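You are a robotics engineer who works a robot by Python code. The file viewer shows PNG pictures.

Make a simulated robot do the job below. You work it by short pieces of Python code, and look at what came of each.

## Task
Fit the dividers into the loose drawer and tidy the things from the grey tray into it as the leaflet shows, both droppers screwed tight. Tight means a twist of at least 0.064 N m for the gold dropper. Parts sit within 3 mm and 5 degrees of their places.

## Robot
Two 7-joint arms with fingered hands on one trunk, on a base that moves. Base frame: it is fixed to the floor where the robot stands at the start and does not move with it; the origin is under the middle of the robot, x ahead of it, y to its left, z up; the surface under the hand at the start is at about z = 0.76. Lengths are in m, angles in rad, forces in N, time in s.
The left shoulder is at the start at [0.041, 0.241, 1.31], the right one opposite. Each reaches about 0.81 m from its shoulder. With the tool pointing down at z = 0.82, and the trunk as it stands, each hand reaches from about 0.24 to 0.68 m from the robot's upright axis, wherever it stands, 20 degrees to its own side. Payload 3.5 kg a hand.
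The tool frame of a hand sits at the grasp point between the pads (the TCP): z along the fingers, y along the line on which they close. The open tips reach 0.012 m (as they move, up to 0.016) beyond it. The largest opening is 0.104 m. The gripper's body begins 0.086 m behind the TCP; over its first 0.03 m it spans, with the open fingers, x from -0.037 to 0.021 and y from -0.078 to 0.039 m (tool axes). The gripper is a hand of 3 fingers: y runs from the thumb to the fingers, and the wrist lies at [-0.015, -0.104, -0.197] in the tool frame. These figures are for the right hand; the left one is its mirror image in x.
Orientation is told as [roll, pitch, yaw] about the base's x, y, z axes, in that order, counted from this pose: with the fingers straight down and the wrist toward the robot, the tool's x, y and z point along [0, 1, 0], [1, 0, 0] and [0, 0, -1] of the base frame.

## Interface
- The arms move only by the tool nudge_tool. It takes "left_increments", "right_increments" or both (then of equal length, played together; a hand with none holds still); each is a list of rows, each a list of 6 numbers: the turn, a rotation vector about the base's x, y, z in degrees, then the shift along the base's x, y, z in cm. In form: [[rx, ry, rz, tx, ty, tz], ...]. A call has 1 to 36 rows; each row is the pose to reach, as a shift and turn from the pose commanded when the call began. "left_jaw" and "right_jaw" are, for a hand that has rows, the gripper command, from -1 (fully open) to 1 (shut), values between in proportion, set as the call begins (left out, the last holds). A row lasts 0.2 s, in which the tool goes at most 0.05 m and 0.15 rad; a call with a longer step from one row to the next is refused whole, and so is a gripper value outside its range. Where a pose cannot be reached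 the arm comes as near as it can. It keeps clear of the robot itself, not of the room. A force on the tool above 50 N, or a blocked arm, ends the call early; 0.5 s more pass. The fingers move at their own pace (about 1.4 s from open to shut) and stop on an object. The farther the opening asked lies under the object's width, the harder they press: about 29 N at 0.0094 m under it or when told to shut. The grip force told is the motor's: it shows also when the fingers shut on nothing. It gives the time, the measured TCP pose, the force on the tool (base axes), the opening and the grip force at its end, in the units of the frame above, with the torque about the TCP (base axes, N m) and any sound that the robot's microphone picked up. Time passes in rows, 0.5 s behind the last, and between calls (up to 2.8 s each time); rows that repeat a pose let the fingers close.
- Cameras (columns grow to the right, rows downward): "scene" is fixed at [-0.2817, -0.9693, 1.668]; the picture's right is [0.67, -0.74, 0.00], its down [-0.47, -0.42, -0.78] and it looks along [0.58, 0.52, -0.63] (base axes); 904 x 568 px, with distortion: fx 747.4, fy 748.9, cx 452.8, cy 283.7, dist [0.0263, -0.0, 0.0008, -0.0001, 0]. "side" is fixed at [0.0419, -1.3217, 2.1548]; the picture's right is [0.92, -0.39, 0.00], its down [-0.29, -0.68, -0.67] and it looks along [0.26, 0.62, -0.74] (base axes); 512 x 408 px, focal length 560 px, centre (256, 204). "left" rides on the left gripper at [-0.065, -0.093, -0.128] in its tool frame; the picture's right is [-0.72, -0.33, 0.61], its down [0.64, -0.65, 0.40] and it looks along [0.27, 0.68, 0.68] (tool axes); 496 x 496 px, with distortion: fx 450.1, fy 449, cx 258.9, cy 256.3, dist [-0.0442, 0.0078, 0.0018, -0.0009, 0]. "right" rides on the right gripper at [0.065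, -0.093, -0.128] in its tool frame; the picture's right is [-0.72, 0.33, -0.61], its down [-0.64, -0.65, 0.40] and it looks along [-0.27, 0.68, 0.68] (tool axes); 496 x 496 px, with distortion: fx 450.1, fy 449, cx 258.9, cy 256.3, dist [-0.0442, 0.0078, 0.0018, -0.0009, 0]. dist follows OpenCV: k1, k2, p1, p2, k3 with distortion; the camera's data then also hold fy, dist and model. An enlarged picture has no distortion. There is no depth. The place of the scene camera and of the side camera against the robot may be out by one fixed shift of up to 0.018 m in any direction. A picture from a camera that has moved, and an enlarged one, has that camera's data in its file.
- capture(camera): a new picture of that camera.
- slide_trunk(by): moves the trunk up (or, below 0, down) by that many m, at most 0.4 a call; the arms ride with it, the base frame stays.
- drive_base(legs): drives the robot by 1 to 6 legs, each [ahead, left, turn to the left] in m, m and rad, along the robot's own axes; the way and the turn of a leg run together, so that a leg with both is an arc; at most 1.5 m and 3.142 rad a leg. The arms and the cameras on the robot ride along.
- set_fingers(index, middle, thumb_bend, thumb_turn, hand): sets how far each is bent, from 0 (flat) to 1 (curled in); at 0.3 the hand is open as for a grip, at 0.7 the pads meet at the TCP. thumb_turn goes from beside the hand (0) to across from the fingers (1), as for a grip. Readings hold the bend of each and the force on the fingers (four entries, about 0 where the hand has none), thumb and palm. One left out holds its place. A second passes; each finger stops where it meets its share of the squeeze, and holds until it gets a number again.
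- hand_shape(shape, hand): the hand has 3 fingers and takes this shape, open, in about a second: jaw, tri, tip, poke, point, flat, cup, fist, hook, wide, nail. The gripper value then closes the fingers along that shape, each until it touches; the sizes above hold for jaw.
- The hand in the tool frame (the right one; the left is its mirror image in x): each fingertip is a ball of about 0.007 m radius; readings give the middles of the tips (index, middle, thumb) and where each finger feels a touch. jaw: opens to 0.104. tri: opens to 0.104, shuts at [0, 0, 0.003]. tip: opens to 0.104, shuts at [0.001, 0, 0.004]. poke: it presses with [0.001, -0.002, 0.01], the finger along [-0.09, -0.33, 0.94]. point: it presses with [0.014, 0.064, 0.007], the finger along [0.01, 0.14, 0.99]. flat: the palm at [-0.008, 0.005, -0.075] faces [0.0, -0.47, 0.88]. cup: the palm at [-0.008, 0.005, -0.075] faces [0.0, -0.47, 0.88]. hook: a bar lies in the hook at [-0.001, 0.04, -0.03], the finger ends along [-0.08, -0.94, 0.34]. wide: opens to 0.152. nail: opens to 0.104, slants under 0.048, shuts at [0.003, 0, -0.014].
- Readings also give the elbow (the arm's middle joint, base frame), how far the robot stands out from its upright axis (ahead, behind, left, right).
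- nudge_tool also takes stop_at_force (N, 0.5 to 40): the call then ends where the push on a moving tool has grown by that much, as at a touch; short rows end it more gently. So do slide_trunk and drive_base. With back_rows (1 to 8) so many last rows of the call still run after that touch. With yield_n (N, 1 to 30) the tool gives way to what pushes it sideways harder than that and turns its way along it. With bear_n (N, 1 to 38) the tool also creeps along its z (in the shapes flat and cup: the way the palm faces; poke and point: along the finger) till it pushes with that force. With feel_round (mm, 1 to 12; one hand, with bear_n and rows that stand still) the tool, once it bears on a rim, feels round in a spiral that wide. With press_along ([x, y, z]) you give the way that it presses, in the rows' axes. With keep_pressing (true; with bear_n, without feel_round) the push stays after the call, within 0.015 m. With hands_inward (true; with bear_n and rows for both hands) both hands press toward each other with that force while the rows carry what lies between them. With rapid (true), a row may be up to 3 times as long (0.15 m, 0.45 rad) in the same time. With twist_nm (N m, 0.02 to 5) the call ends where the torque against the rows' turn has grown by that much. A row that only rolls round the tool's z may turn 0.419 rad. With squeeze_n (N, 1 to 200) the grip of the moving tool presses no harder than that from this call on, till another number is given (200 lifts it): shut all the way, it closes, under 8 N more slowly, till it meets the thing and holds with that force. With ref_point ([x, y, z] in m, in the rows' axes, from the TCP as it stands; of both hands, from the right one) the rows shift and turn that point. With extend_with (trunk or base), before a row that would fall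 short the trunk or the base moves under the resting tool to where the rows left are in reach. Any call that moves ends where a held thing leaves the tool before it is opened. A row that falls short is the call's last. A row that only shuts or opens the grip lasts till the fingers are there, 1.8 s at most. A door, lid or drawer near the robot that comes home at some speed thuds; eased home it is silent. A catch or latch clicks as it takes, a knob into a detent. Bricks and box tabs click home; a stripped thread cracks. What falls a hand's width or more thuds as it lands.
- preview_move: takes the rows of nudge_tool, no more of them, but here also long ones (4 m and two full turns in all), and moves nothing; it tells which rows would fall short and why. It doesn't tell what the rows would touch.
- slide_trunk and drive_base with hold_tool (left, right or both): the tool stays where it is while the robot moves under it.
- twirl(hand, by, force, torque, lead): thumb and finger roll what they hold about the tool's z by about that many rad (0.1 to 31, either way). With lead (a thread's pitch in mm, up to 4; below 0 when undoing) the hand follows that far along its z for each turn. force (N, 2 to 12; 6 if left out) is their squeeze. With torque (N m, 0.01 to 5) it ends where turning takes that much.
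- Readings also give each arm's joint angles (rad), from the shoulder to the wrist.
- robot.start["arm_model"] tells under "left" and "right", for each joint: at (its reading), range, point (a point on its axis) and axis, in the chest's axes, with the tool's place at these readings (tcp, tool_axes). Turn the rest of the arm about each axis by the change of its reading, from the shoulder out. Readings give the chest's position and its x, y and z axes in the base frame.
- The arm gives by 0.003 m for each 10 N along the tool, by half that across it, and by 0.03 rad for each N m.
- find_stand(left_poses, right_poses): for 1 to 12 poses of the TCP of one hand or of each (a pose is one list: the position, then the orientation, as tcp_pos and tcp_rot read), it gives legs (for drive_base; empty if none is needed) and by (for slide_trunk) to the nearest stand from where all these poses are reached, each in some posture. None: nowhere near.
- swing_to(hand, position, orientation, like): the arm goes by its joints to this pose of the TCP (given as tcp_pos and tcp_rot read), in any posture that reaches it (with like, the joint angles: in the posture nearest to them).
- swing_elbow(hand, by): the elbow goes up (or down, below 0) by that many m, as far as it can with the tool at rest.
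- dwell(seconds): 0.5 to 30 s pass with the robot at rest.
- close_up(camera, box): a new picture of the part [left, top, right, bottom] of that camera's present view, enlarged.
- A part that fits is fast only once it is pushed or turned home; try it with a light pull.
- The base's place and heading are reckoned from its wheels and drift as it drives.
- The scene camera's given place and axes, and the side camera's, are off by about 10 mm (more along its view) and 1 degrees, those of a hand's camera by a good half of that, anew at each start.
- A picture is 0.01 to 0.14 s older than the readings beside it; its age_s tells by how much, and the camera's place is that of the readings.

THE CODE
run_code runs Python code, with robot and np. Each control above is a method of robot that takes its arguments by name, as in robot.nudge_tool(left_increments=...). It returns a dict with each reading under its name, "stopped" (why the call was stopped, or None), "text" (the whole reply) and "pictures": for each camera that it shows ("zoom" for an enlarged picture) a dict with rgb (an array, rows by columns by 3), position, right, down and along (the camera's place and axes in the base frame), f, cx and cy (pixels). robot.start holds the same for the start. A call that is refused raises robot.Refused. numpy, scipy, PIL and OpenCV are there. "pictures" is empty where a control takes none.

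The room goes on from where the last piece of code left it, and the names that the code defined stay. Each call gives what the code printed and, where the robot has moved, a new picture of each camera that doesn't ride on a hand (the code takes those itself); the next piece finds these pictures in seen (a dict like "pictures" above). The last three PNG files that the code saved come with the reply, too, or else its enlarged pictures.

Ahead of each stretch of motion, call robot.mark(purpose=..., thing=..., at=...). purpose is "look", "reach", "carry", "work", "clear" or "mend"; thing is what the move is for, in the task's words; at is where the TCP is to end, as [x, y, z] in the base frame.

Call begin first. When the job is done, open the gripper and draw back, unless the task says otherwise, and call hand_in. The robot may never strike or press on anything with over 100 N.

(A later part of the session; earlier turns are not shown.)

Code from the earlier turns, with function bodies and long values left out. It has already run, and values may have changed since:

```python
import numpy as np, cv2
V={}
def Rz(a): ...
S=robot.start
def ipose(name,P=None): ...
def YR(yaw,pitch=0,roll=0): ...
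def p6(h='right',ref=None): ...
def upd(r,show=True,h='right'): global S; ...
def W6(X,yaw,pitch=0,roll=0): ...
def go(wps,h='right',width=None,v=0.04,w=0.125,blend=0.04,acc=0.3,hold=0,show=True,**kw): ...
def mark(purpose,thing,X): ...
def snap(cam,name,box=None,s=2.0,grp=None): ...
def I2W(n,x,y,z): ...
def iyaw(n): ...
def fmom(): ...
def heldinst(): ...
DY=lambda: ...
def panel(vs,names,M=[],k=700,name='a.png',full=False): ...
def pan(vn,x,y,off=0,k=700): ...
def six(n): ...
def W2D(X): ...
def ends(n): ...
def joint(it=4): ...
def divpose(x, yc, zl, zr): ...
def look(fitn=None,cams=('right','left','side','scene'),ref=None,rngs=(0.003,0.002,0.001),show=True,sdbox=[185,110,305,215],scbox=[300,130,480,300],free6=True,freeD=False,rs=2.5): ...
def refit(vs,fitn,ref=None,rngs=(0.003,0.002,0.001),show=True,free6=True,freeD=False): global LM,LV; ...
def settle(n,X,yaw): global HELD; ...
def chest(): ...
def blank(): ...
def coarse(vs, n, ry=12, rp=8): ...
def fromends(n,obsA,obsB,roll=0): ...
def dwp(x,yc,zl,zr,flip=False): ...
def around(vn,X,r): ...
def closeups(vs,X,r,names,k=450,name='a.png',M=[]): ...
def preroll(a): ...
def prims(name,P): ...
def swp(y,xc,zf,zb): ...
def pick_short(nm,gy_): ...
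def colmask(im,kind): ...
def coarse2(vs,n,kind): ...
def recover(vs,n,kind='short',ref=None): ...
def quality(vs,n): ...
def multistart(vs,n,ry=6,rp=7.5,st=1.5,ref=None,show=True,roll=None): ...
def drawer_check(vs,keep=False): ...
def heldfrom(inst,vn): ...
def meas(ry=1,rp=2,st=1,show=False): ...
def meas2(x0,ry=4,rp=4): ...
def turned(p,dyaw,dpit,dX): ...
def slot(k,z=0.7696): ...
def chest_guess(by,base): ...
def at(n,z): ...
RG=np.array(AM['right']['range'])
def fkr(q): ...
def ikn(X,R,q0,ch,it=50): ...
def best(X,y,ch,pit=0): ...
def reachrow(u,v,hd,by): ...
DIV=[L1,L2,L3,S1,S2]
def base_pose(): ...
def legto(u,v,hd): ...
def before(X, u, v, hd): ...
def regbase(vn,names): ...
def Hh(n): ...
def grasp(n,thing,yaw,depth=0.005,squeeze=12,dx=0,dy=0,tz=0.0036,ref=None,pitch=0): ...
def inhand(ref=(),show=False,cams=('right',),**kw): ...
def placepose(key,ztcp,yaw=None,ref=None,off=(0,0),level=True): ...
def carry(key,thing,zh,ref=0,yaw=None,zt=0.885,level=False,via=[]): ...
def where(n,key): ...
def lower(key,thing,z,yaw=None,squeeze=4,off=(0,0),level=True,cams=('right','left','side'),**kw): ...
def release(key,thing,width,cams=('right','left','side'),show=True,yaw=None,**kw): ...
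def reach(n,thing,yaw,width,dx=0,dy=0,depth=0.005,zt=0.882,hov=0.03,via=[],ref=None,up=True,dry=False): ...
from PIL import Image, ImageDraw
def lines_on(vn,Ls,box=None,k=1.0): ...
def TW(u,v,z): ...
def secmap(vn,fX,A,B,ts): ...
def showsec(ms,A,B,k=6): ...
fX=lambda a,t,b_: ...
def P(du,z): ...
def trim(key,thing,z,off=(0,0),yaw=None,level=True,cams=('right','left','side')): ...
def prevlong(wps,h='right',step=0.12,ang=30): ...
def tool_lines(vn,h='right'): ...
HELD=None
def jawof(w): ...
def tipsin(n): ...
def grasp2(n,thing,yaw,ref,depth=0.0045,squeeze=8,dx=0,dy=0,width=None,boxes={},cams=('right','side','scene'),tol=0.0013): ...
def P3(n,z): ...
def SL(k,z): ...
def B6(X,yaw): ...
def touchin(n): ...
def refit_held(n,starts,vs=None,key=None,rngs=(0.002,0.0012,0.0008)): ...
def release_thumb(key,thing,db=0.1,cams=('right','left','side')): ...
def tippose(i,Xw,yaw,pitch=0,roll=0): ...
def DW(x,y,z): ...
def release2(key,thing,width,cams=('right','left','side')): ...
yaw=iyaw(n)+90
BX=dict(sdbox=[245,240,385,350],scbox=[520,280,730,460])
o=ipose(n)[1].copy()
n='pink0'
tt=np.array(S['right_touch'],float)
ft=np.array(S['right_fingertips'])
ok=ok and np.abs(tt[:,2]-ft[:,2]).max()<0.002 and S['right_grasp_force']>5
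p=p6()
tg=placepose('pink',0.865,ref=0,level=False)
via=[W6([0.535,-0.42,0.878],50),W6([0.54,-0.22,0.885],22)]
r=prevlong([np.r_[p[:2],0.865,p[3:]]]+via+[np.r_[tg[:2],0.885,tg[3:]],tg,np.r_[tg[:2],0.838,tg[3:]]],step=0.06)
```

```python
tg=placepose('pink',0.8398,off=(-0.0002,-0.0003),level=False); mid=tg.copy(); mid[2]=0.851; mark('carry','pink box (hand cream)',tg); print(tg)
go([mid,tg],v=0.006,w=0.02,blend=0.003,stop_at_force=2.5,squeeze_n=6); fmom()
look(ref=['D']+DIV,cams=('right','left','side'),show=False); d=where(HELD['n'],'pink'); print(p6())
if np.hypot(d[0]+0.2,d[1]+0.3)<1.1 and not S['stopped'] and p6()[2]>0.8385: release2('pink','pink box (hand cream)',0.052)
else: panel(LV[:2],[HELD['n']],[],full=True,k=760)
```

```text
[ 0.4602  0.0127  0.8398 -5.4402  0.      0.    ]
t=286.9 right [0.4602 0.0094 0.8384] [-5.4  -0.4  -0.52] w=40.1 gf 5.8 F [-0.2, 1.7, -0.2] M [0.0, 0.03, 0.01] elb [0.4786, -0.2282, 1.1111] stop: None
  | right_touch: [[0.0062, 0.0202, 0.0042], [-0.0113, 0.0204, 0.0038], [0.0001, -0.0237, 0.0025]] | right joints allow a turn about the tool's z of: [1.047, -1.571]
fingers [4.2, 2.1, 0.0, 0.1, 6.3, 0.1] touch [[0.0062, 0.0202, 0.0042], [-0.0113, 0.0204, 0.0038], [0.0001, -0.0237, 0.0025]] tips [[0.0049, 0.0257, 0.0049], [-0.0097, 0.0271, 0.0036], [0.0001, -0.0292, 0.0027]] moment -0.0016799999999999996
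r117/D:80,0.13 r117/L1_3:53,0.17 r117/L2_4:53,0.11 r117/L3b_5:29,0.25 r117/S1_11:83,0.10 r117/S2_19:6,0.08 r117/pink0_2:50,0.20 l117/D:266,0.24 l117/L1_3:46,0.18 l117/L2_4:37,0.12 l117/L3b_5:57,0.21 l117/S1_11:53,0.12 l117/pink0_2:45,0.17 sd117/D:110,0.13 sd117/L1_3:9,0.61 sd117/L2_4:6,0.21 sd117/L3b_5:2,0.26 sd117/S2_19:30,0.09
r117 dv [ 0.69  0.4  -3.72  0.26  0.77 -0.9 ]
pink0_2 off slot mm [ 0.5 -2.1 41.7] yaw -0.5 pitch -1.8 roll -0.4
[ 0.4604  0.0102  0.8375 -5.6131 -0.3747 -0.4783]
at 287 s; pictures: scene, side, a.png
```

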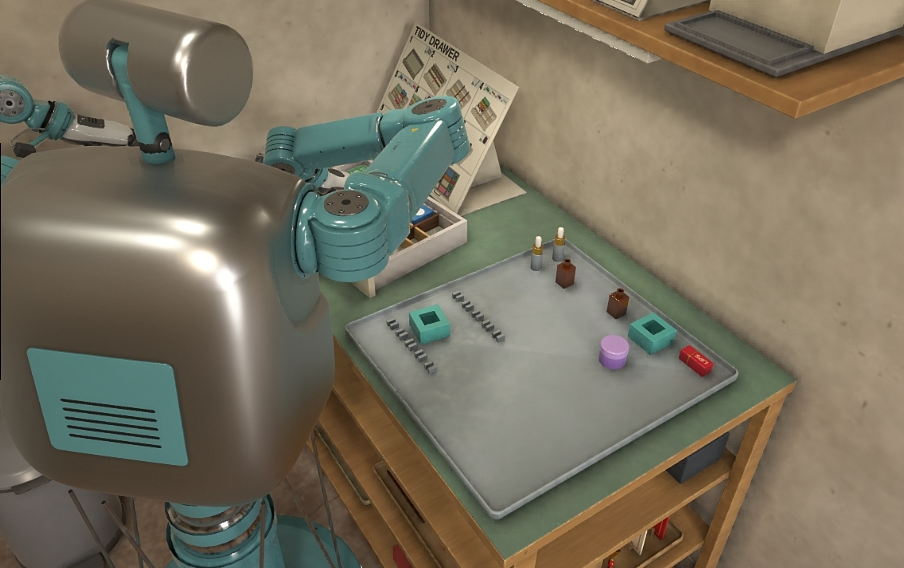

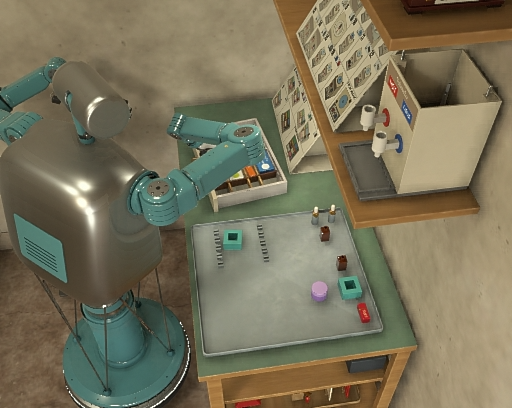

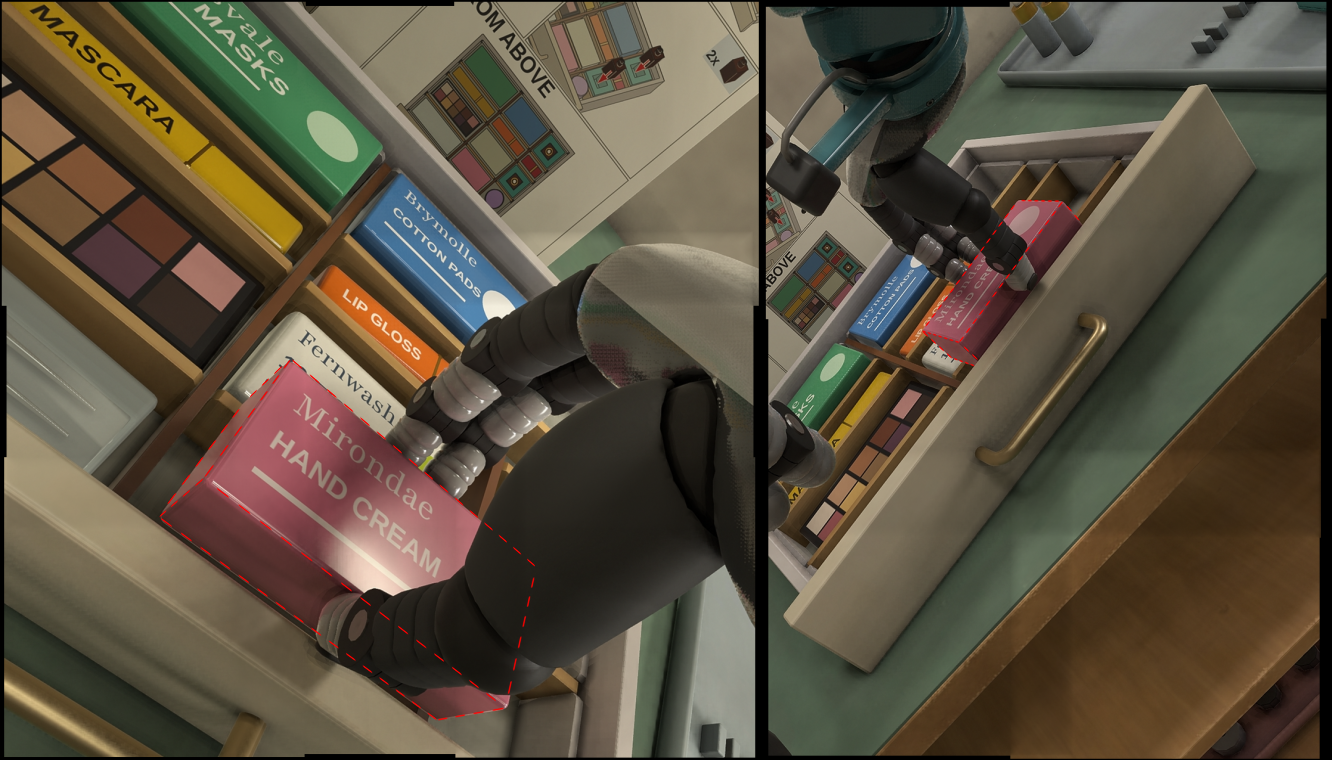

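```python
tg=p6(); tg[:3]+=Rz(np.radians(DY()))@[-0.0005,0.0017,0.002]; tg[3]+=0.3; tg[5]+=1.0; mark('carry','pink box (hand cream)',tg)
go([tg],v=0.003,w=0.02,stop_at_force=2.5)
look(ref=['D']+DIV,cams=('right','left','side'),show=False); d=where(HELD['n'],'pink'); print(p6())
if np.hypot(d[0]+0.2,d[1]+0.3)<1.3 and not S['stopped'] and p6()[2]>0.8385: release2('pink','pink box (hand cream)',0.052)
else: panel(LV[:2],[HELD['n']],[],full=True,k=760)
```

```text
t=287.8 right [0.4595 0.0138 0.8413] [-4.88  0.17  0.57] w=40.3 gf 6.1 F [-0.1, -0.1, -1.4] M [0.0, 0.0, 0.01] elb [0.4777, -0.23, 1.1104] stop: None
  | right_touch: [[0.0055, 0.0224, 0.0038], [-0.0107, 0.0211, 0.0036], [-0.0002, -0.0238, 0.0033]] | right joints allow a turn about the tool's z of: [1.047, -1.571]
r118/D:84,0.12 r118/L1_3:53,0.15 r118/L2_4:53,0.12 r118/L3b_5:27,0.26 r118/S1_11:83,0.12 r118/S2_19:4,0.06 r118/pink0_3:49,0.18 l118/D:268,0.24 l118/L1_3:45,0.18 l118/L2_4:38,0.12 l118/L3b_5:57,0.20 l118/S1_11:53,0.12 l118/pink0_3:45,0.23 sd118/D:107,0.14 sd118/L1_3:9,0.61 sd118/L2_4:6,0.21 sd118/L3b_5:1,0.35 sd118/S2_19:30,0.09
r118 dv [ 0.14  0.84 -0.59  0.47  0.64 -0.49]
pink0_3 off slot mm [-0.9  1.7 43.5] yaw -0.0 pitch -0.5 roll -0.7
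[ 0.46    0.0144  0.8408 -4.918   0.2206  0.5769]
at 288 s; pictures: scene, side, a.png
```

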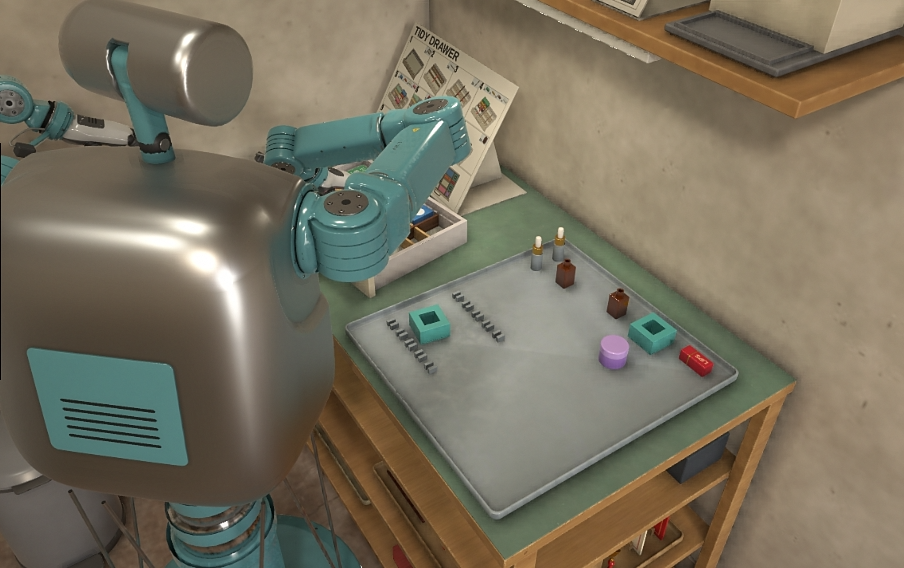

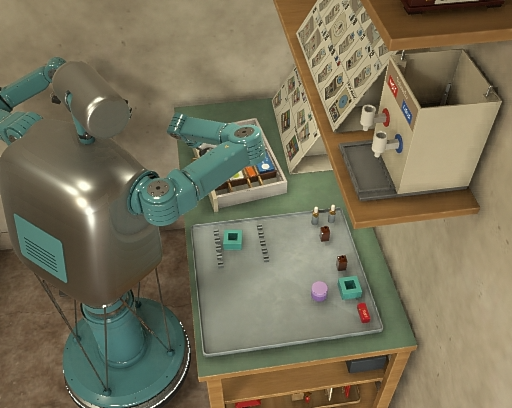

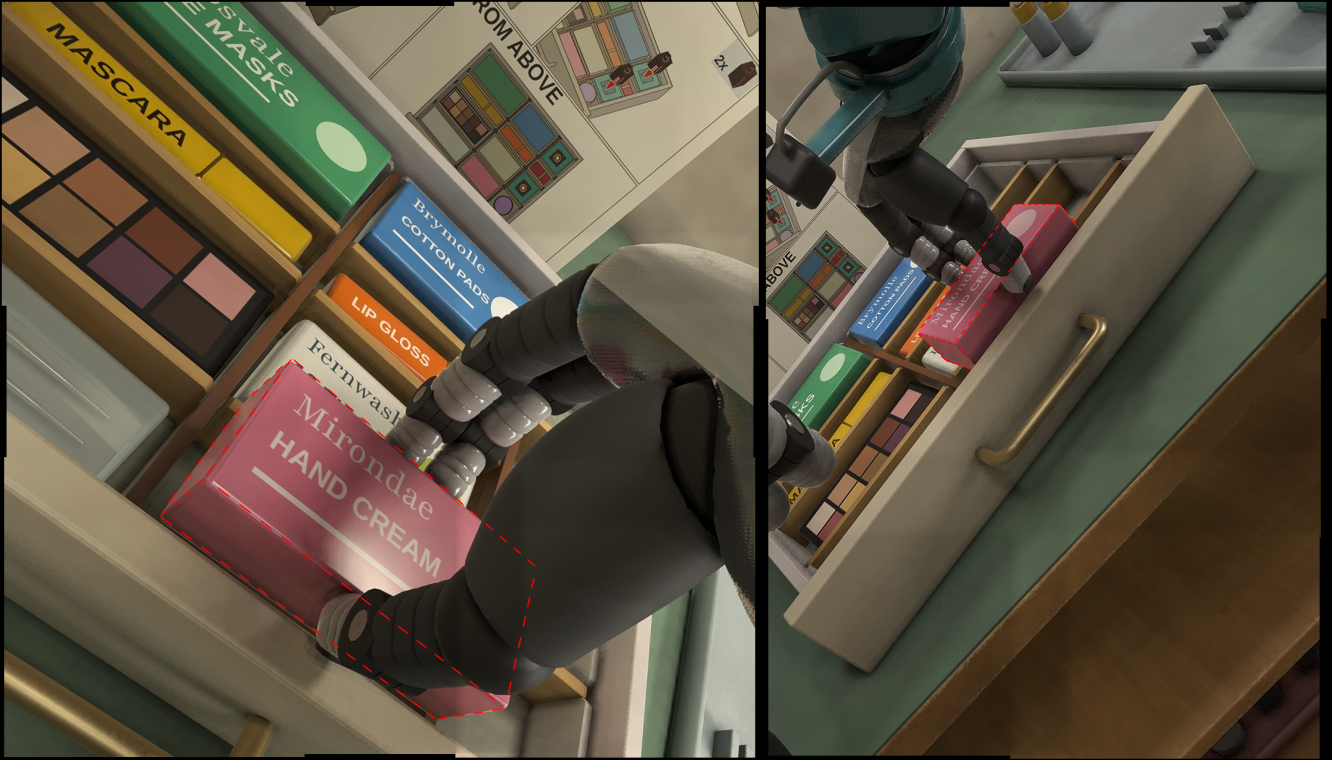

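```python
tg=p6(); tg[:3]+=Rz(np.radians(DY()))@[0.0005,-0.0016,-0.0003]; mark('carry','pink box (hand cream)',tg)
go([tg],v=0.003,w=0.02,stop_at_force=2.5)
look(ref=['D']+DIV,cams=('right','left','side'),show=False); d=where(HELD['n'],'pink'); print(p6())
if np.hypot(d[0]+0.2,d[1]+0.3)<1.4 and not S['stopped'] and p6()[2]>0.8385: release2('pink','pink box (hand cream)',0.052)
else: panel(LV[:2],[HELD['n']],[],full=True,k=760)
```

```text
t=288.3 right [0.4593 0.0105 0.8396] [-5.    0.06  0.57] w=40.5 gf 5.9 F [-0.2, 0.2, -0.5] M [0.02, -0.01, -0.01] elb [0.4801, -0.2316, 1.1097] stop: None
  | right_touch: [[0.0057, 0.0215, 0.0035], [-0.0109, 0.0206, 0.0041], [0.0007, -0.0232, 0.0039]] | right joints allow a turn about the tool's z of: [1.047, -1.571]
r119/D:82,0.20 r119/L1_3:54,0.14 r119/L2_4:56,0.11 r119/L3b_5:28,0.26 r119/S1_11:77,0.15 r119/S2_19:6,0.11 r119/pink0_4:50,0.24 l119/D:269,0.27 l119/L1_3:46,0.17 l119/L2_4:37,0.13 l119/L3b_5:57,0.22 l119/S1_11:54,0.14 l119/pink0_4:47,0.24 sd119/D:105,0.13 sd119/L1_3:9,0.61 sd119/L2_4:6,0.21 sd119/S2_19:28,0.10
r119 dv [ 1.65  1.14 -2.48  0.93  0.35  0.03]
pink0_4 off slot mm [-0.2 -0.7 43.1] yaw 0.3 pitch -0.4 roll -0.7
[ 0.4602  0.0108  0.8396 -5.141   0.1309  0.6616]
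t=289.4 right [0.4594 0.0107 0.84  ] [-5.   -0.06  0.57] w=50.8 gf 0.0 F [-0.3, 0.0, 0.0] M [0.01, -0.01, 0.0] elb [0.4801, -0.2316, 1.1097] stop: None
  | left_mean force: [0.28, -0.16, -0.02] | right_mean force: [-0.11, 0.21, -0.33] | right joints allow a turn about the tool's z of: [1.047, -1.571]
fingers [0.0, 0.0, 0.0, 0.1, 0.1, 0.0] touch None tips [[0.0051, 0.0329, 0.0039], [-0.0105, 0.033, 0.0043], [-0.0006, -0.0337, 0.004]] moment None
r120/D:80,0.11 r120/L1_3:55,0.15 r120/L2_4:56,0.13 r120/L3b_5:51,0.16 r120/S1_11:77,0.12 r120/S2_19:8,0.04 r120/pink0_4:27,0.09 l120/D:267,0.26 l120/L1_3:45,0.17 l120/L2_4:53,0.14 l120/L3b_5:81,0.19 l120/S1_11:55,0.27 l120/S2_19:13,0.14 l120/pink0_4:12,0.44 sd120/D:104,0.13 sd120/L1_3:9,0.61 sd120/L2_4:6,0.22 sd120/S2_19:29,0.09
r120 dv [ 1.21  0.29 -2.13  1.18  0.23 -0.24]
pink0_4 off slot mm [-0.5  0.9  0. ] yaw 0.7 pitch 0.0 roll 0.0
at 289 s; pictures: scene, side, a.png
```

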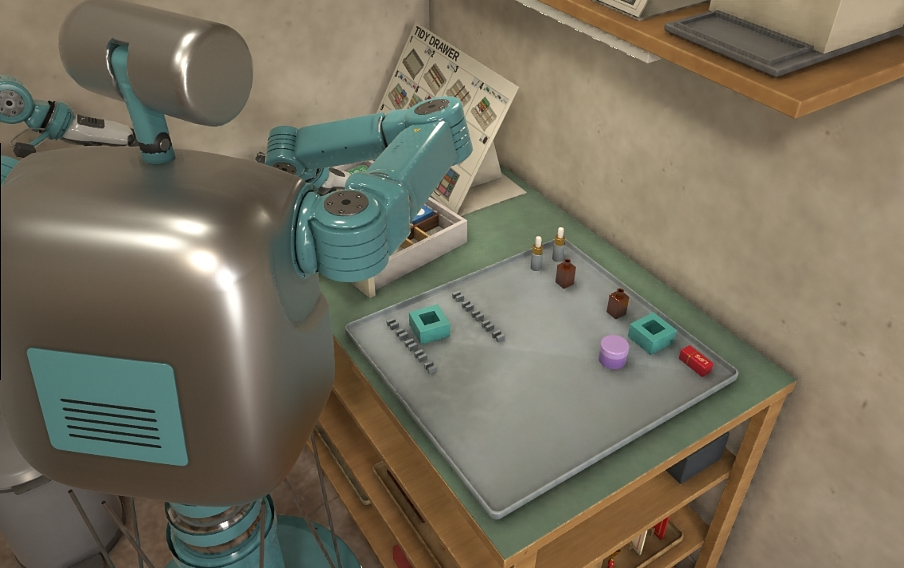

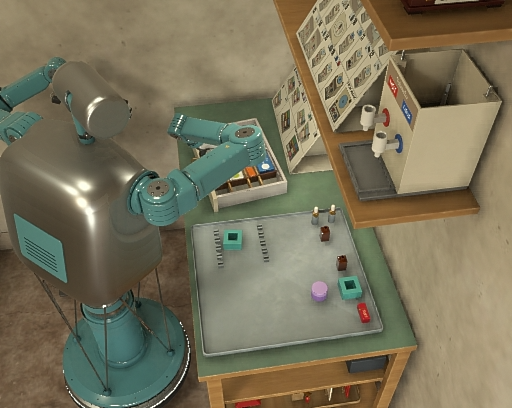

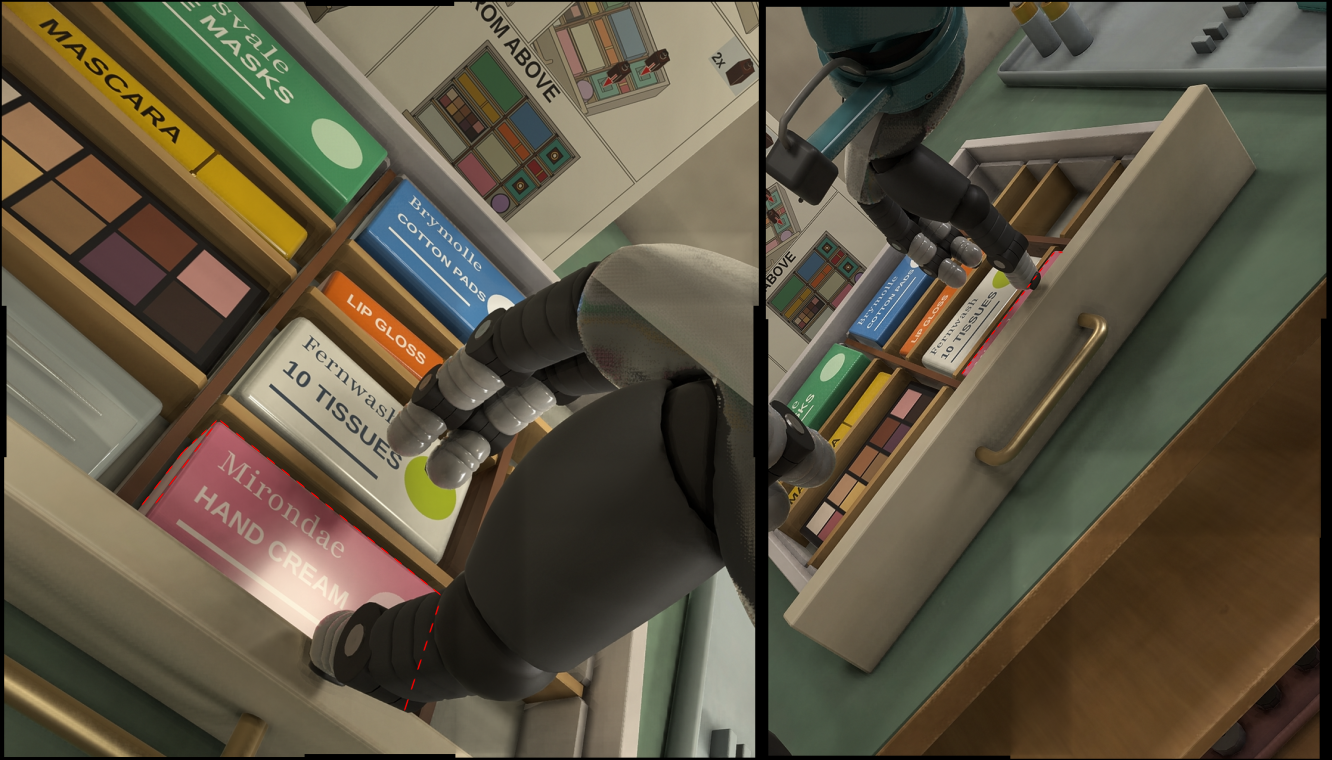

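```python
n='lips0'; yaw=iyaw(n)-90; g=I2W(n,0,0,0); sl=slot('lips'); p=p6(); print(yaw,g,sl)
wps=[np.r_[p[:2]+[0.004,0],0.868,p[3:]],W6([0.55,-0.24,0.885],-10),W6([g[0],g[1],0.865],yaw),W6([g[0],g[1],0.815],yaw)]
back=[W6([g[0],g[1],0.787],yaw),W6([g[0],g[1],0.87],yaw),W6([0.58,-0.4,0.885],60),W6([0.55,-0.22,0.88],130),W6([sl[0],sl[1],0.87],174),W6([sl[0],sl[1],0.81],174)]
r=prevlong(wps+back,step=0.1,ang=25)
```

```text
-14.031889584988889 [ 0.6464 -0.6653  0.7669] [ 0.5633 -0.0907  0.7696]
21 every row is in reach
at 289 s; pictures: scene, side
```

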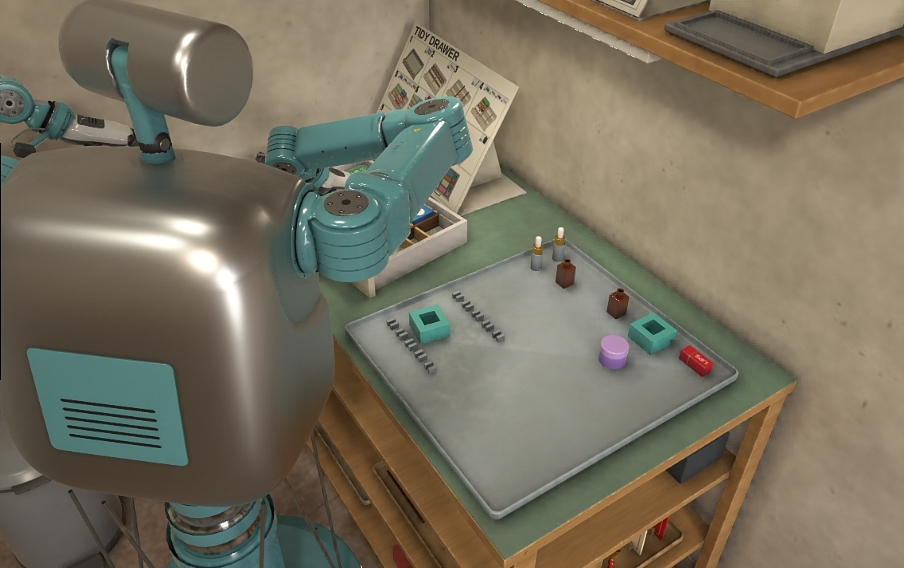

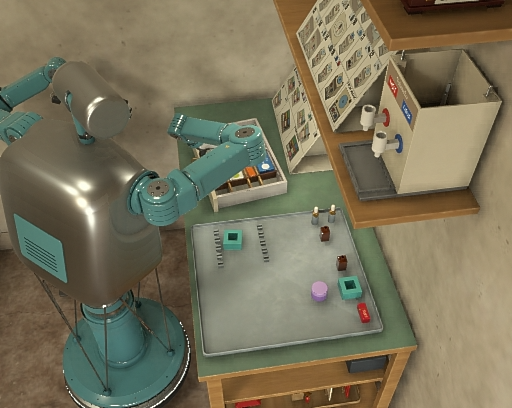

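```python
snap('scene','t1',box=[355,10,540,225],s=3)
v=V['t1']; pc=seen['scene']
def scray(uv):
    d=np.array(pc['right'])*(uv[0]-pc['cx'])/pc['f']+np.array(pc['down'])*(uv[1]-pc['cy'])/pc['f']+np.array(pc['along']); return np.array(pc['position']),d
def scz(uv,z): o,d=scray(uv); return o+d*(z-o[2])/d[2]
A_=scz((458,211),0.765); B_=scz((367,137),0.765); e=(B_-A_)/np.linalg.norm(B_-A_); o,d=scray((520,86)); T_=o+d*((A_-o)@e)/(d@e); print(A_,B_,T_)
mark('reach','lipstick',[g[0],g[1],0.815]); go(wps,v=[0.02,0.04,0.04,0.02],blend=0.03)
BX=dict(sdbox=[290,240,395,350],scbox=[580,280,750,420])
o=ipose(n)[1].copy(); look([n],ref=['jar0','tealB0','botB0'],cams=('right','side','scene'),free6=False,show=True,**BX); print((ipose(n)[1]-o)*1000,iyaw(n))
```

```text
[ 0.7414 -0.057   0.765 ] [0.8393 0.3412 0.765 ] [ 0.8906 -0.0937  1.016 ]
t=294.6 right [ 0.6461 -0.667   0.8163] [-13.82  -0.17   0.23] w=50.9 gf 0.1 F [-0.6, -0.1, 0.4] M [-0.03, -0.05, -0.04] elb [0.2676, -0.6341, 1.0745] stop: None
  | right joints allow a turn about the tool's z of: [2.094, -0.873]
r121/tealB0:35,0.09 r121/lips0:27,0.14 sd121/lips0:26,0.23 sc121/tealB0:8,0.67 sc121/lips0:28,0.11
r121 dv [-0.36  0.17 -2.13  1.07 -0.19  0.  ]
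[0.086  0.1205 0.    ] 75.55940573584321
at 295 s; pictures: scene, side, a.png
```

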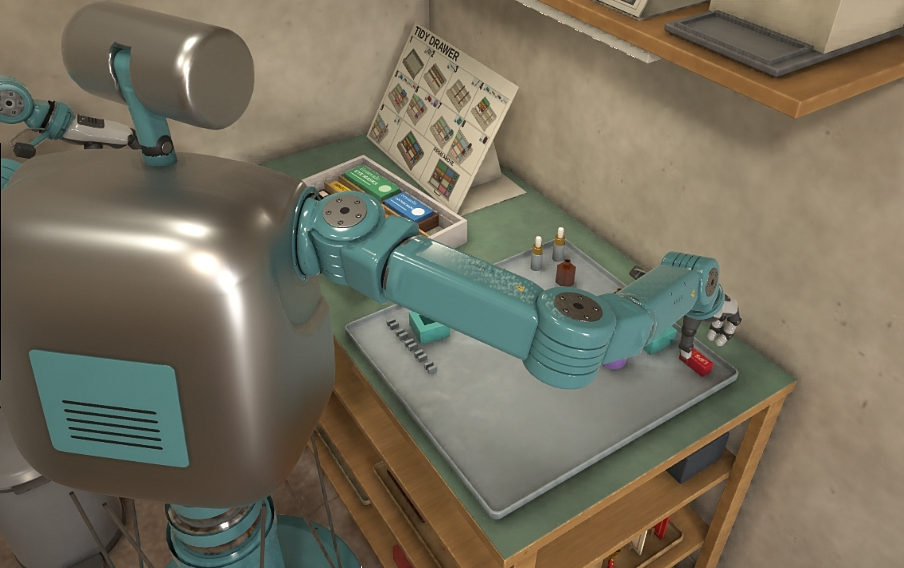

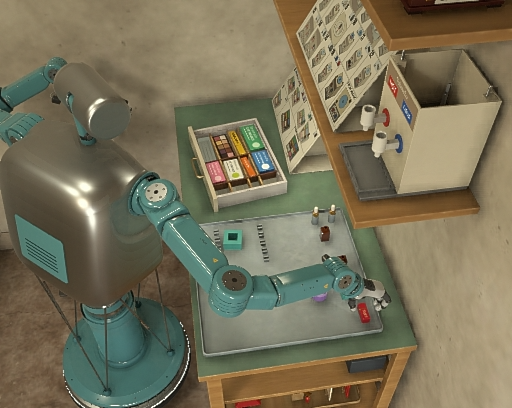

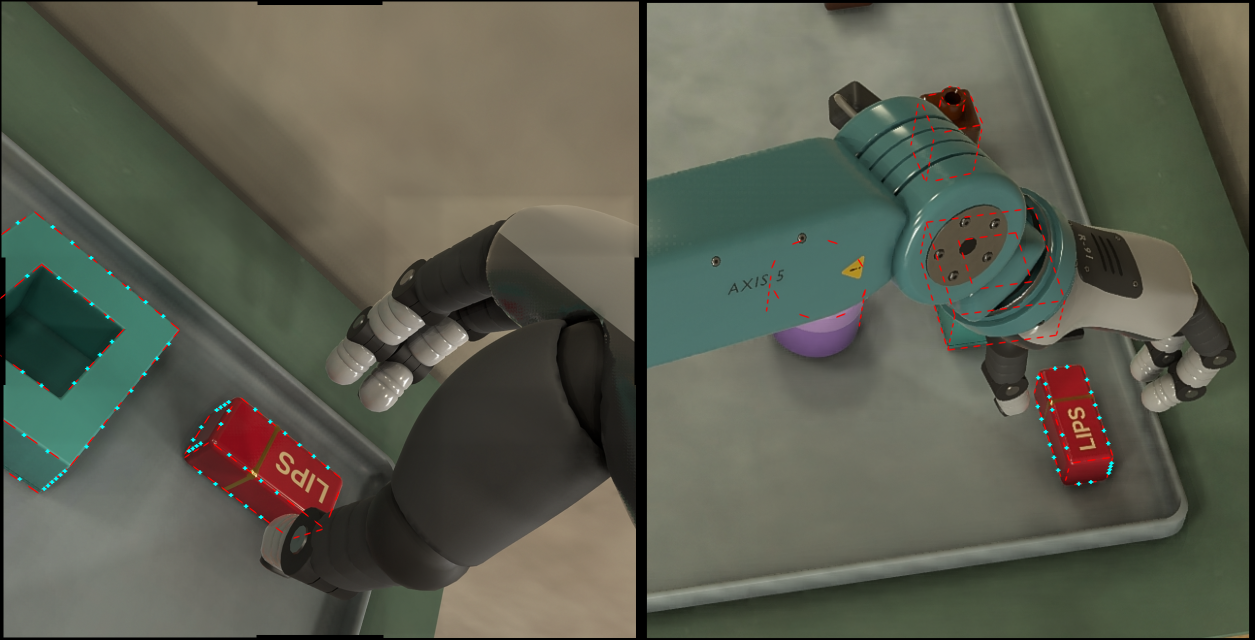

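```python
n='lips0'
ok=grasp2(n,'lipstick',iyaw(n)-90,['jar0','tealB0','botB0'],depth=0.005,squeeze=6,width=0.033,boxes=BX,tol=0.0018)
if S['right_grasp_force']<4: r=robot.dwell(seconds=0.5); upd(r); fmom()
print(touchin(n),iyaw(n),p6())
im=Image.fromarray(V['r116']['rgb']); s=im.width/760; im.crop([int(370*s),int(70*s),int(570*s),int(270*s)]).resize((900,900),Image.BICUBIC).rotate(50).save('a.png')
```

```text
t=296.2 right [ 0.6448 -0.6623  0.7865] [-14.4    0.23  -0.34] w=32.5 gf 0.0 F [-0.2, 0.0, 0.1] M [-0.02, 0.03, 0.0] elb [0.2746, -0.6325, 1.0754] stop: None
  | right joints allow a turn about the tool's z of: [2.094, -0.175]
r122/tealB0:44,0.07 r122/lips0:20,0.22 sd122/botB0:8,0.34 sd122/lips0:23,0.50 sc122/lips0:19,0.26
r122 dv [ 0.37  0.37 -0.94  0.62 -0.27  0.22]
err mm [-1.1  2.6 -0.7]
t=297.5 right [ 0.6446 -0.6623  0.7867] [-14.4    0.23  -0.34] w=19.0 gf 6.2 F [-0.2, 0.2, -0.1] M [0.02, 0.0, -0.01] elb [0.2746, -0.6325, 1.0754] stop: None
  | left_mean force: [-0.05, -0.23, -0.02] | right_mean force: [-0.19, 0.1, 0.07] | right_touch: [[0.0061, 0.0095, 0.0042], [-0.0112, 0.0109, 0.0039], [-0.0004, -0.012, 0.0035]] | right joints allow a turn about the tool's z of: [2.094, -0.175]
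fingers [4.2, 1.5, 0.0, 0.0, 5.6, 0.0] touch [[0.0061, 0.0095, 0.0042], [-0.0112, 0.0109, 0.0039], [-0.0004, -0.012, 0.0035]] tips [[0.0059, 0.0149, 0.0037], [-0.01, 0.0167, 0.0032], [0.0007, -0.0174, 0.0026]] moment -0.011060000000000004
r123/tealB0:44,0.06 r123/lips0:13,0.17 sd123/botB0:10,0.40 sd123/lips0:13,0.42 sc123/lips0:18,0.30
r123 dv [ 0.71  0.08  0.19  0.75 -0.3   0.09]
TCP in part [ 2.9 -1.1 19.9] tips [[8.6, -16.1, 16.1], [-7.4, -17.7, 16.7], [3.8, 16.3, 17.4]]
[[8.8, -10.7, 15.6], [-8.5, -11.8, 16.0], [2.6, 10.9, 16.4]] 76.41314914130709 [  0.6454  -0.6626   0.7868 -14.3844   0.2436  -0.3052]
at 298 s; pictures: scene, side, a.png
```

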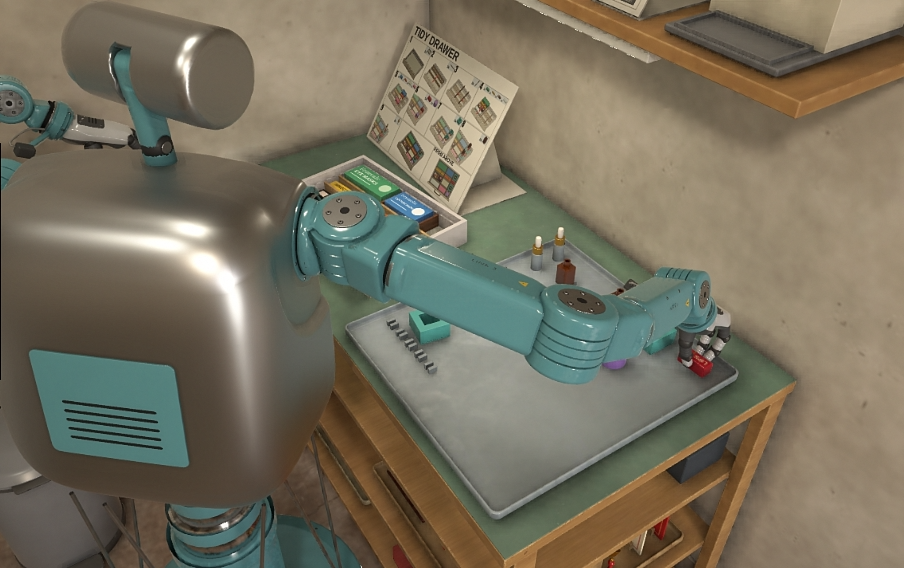

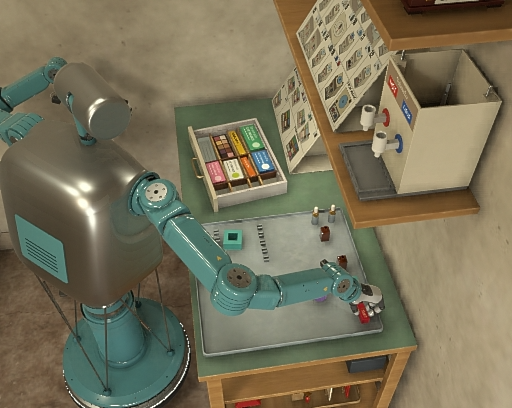

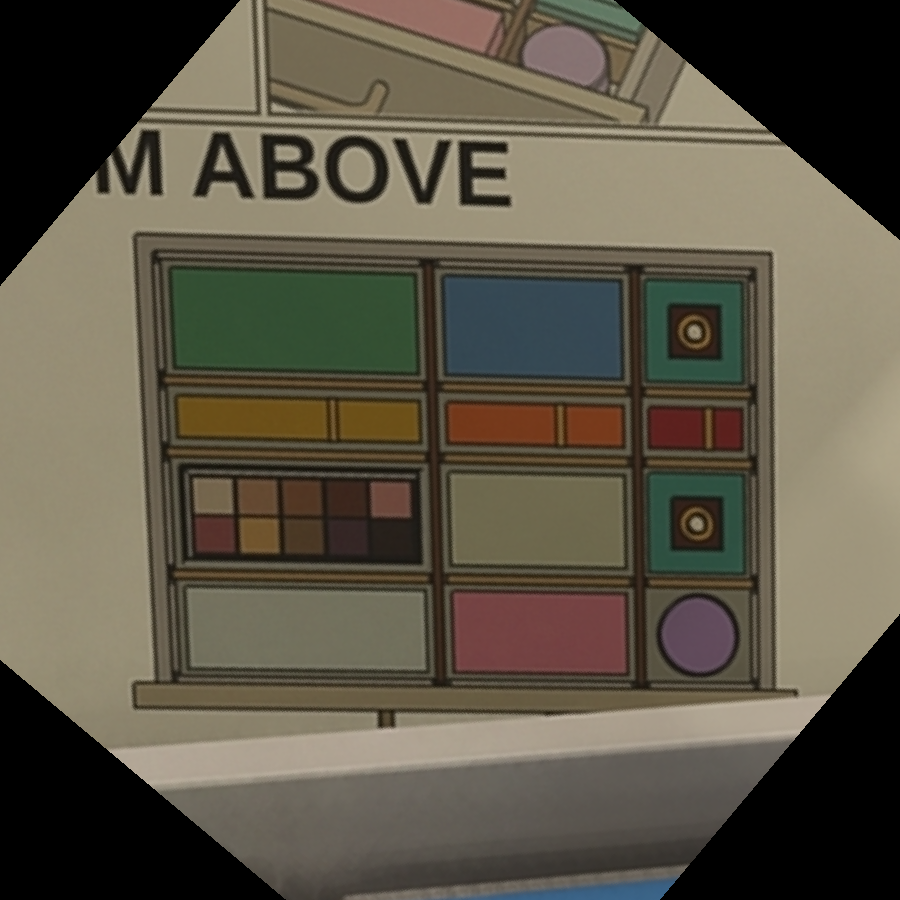

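```python
p=p6(); tg=placepose('lips',0.845,ref=174,level=False); print(tg)
wps=[np.r_[p[:2],0.85,p[3]+5,0,0],W6([0.6,-0.47,0.88],55),W6([0.55,-0.25,0.88],125),np.r_[tg[:2],0.868,tg[3:]],tg]
r=prevlong(wps+[np.r_[tg[:2],0.81,tg[3:]]],step=0.06,ang=15)
if 'every row' in r['text']:
    mark('carry','lipstick',tg); go(wps,v=[0.025,0.04,0.04,0.04,0.015],w=0.14,blend=0.03); fmom()
    look(ref=['D']+DIV,cams=('right','left','side'),show=False); where(HELD['n'],'lips'); print(-HELD['R'].T@HELD['t']); panel(LV[:2],[HELD['n']],[],full=True,k=760)
```

```text
[  0.562   -0.0934   0.845  173.1328   0.       0.    ]
18 right hand would fall short: row 16, 17, 18 (row 16: joint 3, 7 at its end (1 is at the shoulder); short by 0.009 m and 1.379 rad; another posture of the arm reaches the last pose; with extend_with the robot looks for a place from which the rows are in reach)
at 298 s; pictures: scene, side
```

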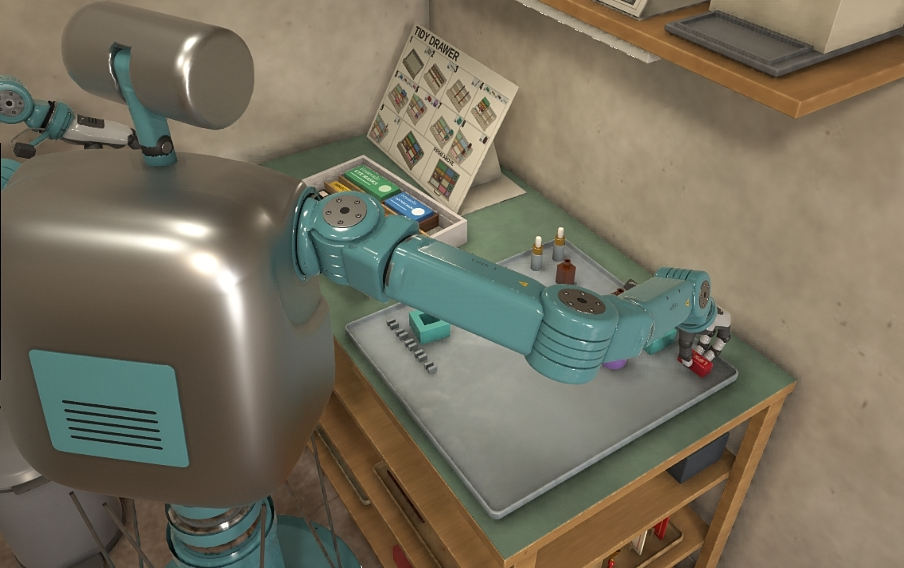

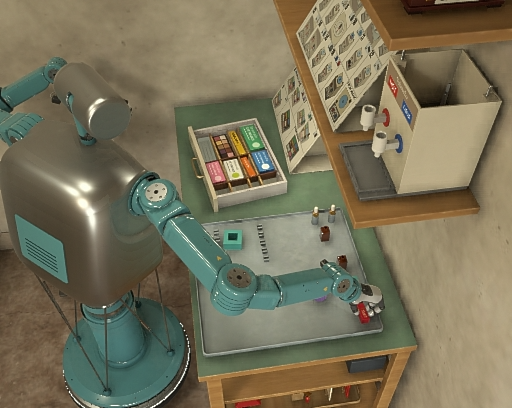

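```python
def tryp(vias,step=0.05,ang=12):
    w=[np.r_[p[:2],0.85,p[3]+5,0,0]]+[W6([a,b,z],y) for a,b,z,y in vias]+[np.r_[tg[:2],0.868,tg[3:]],tg]
    print(vias,end=' '); r=prevlong(w+[np.r_[tg[:2],0.81,tg[3:]]],step=step,ang=ang); return w,'every row' in r['text']
for vias in [[(0.58,-0.4,0.885,60),(0.55,-0.22,0.88,130)],[(0.55,-0.52,0.88,70),(0.5,-0.33,0.88,150)],[(0.54,-0.5,0.88,60),(0.48,-0.28,0.88,140)],[(0.56,-0.4,0.88,40),(0.52,-0.15,0.88,100)],[(0.53,-0.55,0.88,90),(0.48,-0.4,0.88,172)]]:
    tryp(vias)
print(S['right_joint angles'],np.round(RG,2).tolist())
```

```text
[(0.58, -0.4, 0.885, 60), (0.55, -0.22, 0.88, 130)] 20 right hand would fall short: row 18, 19, 20 (row 18: joint 3, 7 at its end (1 is at the shoulder); short by 0.007 m and 1.396 rad; another posture of the arm reaches the last pose; with extend_with the robot looks for a place from which the rows are in reach)
[(0.55, -0.52, 0.88, 70), (0.5, -0.33, 0.88, 150)] 23 right hand would fall short: row 20, 21, 22, 23 (row 20: joint 3, 7 at its end (1 is at the shoulder); short by 0.012 m and 1.658 rad; another posture of the arm reaches the last pose; with extend_with the robot looks for a place from which the rows are in reach)
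[(0.54, -0.5, 0.88, 60), (0.48, -0.28, 0.88, 140)] 22 right hand would fall short: row 19, 20, 21, 22 (row 19: joint 3, 7 at its end (1 is at the shoulder); short by 0.01 m and 1.71 rad; another posture of the arm reaches the last pose; with extend_with the robot looks for a place from which the rows are in reach)
[(0.56, -0.4, 0.88, 40), (0.52, -0.15, 0.88, 100)] 23 right hand would fall short: row 21, 22, 23 (row 21: joint 3, 7 at its end (1 is at the shoulder); short by 0.002 m and 1.361 rad; another posture of the arm reaches the last pose; with extend_with the robot looks for a place from which the rows are in reach)
[(0.53, -0.55, 0.88, 90), (0.48, -0.4, 0.88, 172)] 27 right hand would fall short: row 18 (row 18: joint 4 at its end (1 is at the shoulder); short by 0.015 m and 3.683 rad; another posture of the arm reaches the last pose; with extend_with the robot looks for a place from which the rows are in reach)
[2.005, 1.99, -2.087, 1.428, 1.223, -0.649, 0.483] [[-1.15, 2.97], [-0.4, 2.57], [-2.57, 2.57], [0.03, 2.51], [-2.86, 2.86], [-2.01, 2.01], [-3.0, 3.0]]
at 298 s; pictures: scene, side
```

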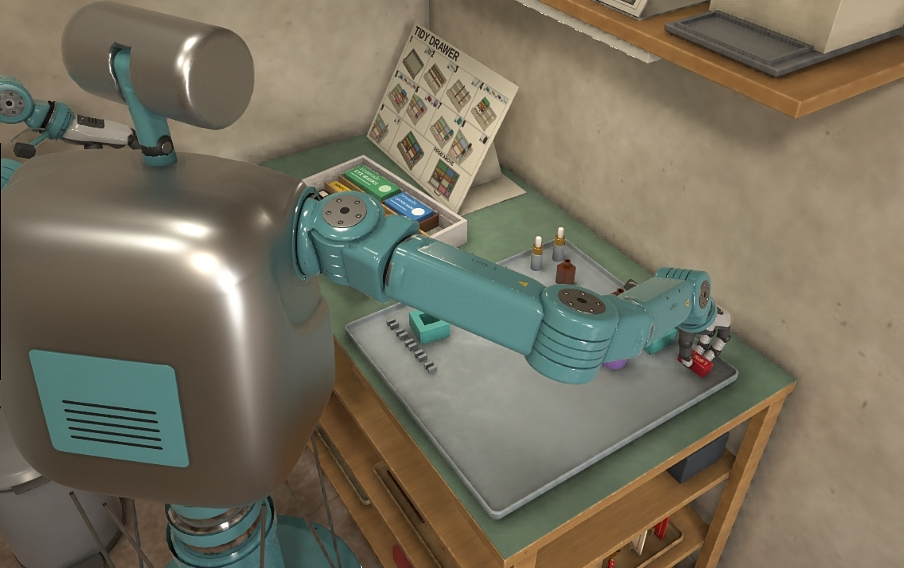

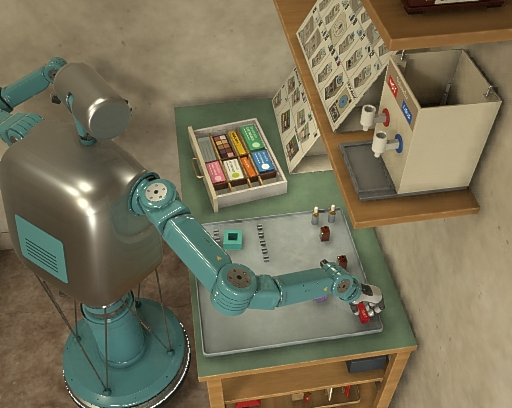

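```python
for vn in ['r92','r95','r100','r107','r113','r121']: print(vn,V[vn]['S']['right_joint angles'],np.round(V[vn]['S']['right_elbow'],2))
ch=chest(); rng_=np.random.default_rng(0)
def allsols(X,yaw,pit=0,N=60):
    o=[]
    for i in range(N):
        q,e,el=ikn(X,YR(yaw,pit),RG[:,0]+(RG[:,1]-RG[:,0])*rng_.random(7),ch,it=70)
        if e<1e-3 and not any(np.abs(q-a[0]).max()<0.3 for a in o): o.append((q,el))
    return o
for q,el in allsols(np.r_[tg[:2],0.83],173): print(np.round(q,2),np.round(el,2),round(np.minimum(q-RG[:,0],RG[:,1]-q).min(),2))
```

```text
r92 [1.66, 1.868, -1.899, 1.82, 1.833, -1.688, -2.615] [ 0.31 -0.62  1.11]
r95 [1.721, 0.646, -1.841, 1.232, 1.922, -0.668, -0.482] [ 0.5  -0.34  1.09]
r100 [2.019, 1.883, -2.026, 0.937, 2.299, -1.456, -1.789] [ 0.3  -0.63  1.08]
r107 [1.838, 2.178, -1.946, 2.039, 1.988, -0.929, -1.122] [ 0.22 -0.64  1.1 ]
r113 [1.932, 2.37, -1.876, 1.604, 2.11, -1.365, -1.618] [ 0.16 -0.64  1.08]
r121 [2.005, 2.021, -1.979, 1.45, 1.255, -0.738, 0.408] [ 0.27 -0.63  1.07]
[ 1.76  0.54 -1.85  0.98 -0.85  1.62  1.06] [ 0.5  -0.3   1.09] 0.39
[ 1.96 -0.25  2.36  0.98 -2.07 -1.72 -2.96] [ 0.42 -0.14  1.14] 0.04
[ 1.93 -0.28  2.28  0.98  1.14  1.76  0.17] [ 0.41 -0.13  1.13] 0.12
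[ 1.67  0.55 -1.65  0.98  2.15 -1.68 -2.03] [ 0.5  -0.31  1.08] 0.32
[ 1.8  -0.35  1.95  0.98  1.41  1.91  0.12] [ 0.4  -0.12  1.1 ] 0.05
at 298 s; pictures: none, as the robot has not moved
```

```python
sl=slot('lips')
r=prevlong([W6([p[0],p[1],0.87],p[3]),W6([0.58,-0.4,0.885],60),W6([0.55,-0.22,0.88],130),W6([sl[0],sl[1],0.87],174),W6([sl[0],sl[1],0.81],174)],step=0.1,ang=25)
for vias in [[(0.58,-0.4,0.875,60),(0.55,-0.22,0.86,130),(0.555,-0.14,0.85,165)],[(0.58,-0.4,0.875,80),(0.56,-0.25,0.87,165)],[(0.6,-0.45,0.875,110),(0.58,-0.3,0.875,173)],[(0.58,-0.35,0.88,30),(0.562,-0.1,0.87,110)]]:
    w=[np.r_[p[:2],0.85,p[3]+5,0,0]]+[W6([a,b,z],y) for a,b,z,y in vias]+[tg]
    print(vias,end=' '); r=prevlong(w+[np.r_[tg[:2],0.81,tg[3:]]],step=0.04,ang=8.5)
```

```text
10 right hand would fall short: row 9, 10 (row 9: joint 3, 7 at its end (1 is at the shoulder); short by 0.015 m and 1.379 rad; another posture of the arm reaches the last pose; with extend_with the robot looks for a place from which the rows are in reach)
[(0.58, -0.4, 0.875, 60), (0.55, -0.22, 0.86, 130), (0.555, -0.14, 0.85, 165)] 28 right hand would fall short: row 26, 27, 28 (row 26: joint 3, 7 at its end (1 is at the shoulder); short by 0.005 m and 1.536 rad; another posture of the arm reaches the last pose; with extend_with the robot looks for a place from which the rows are in reach)
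[(0.58, -0.4, 0.875, 80), (0.56, -0.25, 0.87, 165)] 28 right hand would fall short: row 24, 25, 26, 27, 28 (row 24: joint 3, 7 at its end (1 is at the shoulder); short by 0.011 m and 1.728 rad; another posture of the arm reaches the last pose; with extend_with the robot looks for a place from which the rows are in reach)
[(0.6, -0.45, 0.875, 110), (0.58, -0.3, 0.875, 173)] 32 right hand would fall short: row 25, 26, 27, 28, 29, 30, 31, 32 (row 25: joint 3, 7 at its end (1 is at the shoulder); short by 0.005 m and 1.449 rad; another posture of the arm reaches the last pose; with extend_with the robot looks for a place from which the rows are in reach)
[(0.58, -0.35, 0.88, 30), (0.562, -0.1, 0.87, 110)] 30 right hand would fall short: row 29, 30 (row 29: joint 3, 7 at its end (1 is at the shoulder); short by 0.002 m and 1.379 rad; another posture of the arm reaches the last pose; with extend_with the robot looks for a place from which the rows are in reach)
at 298 s; pictures: scene, side
```

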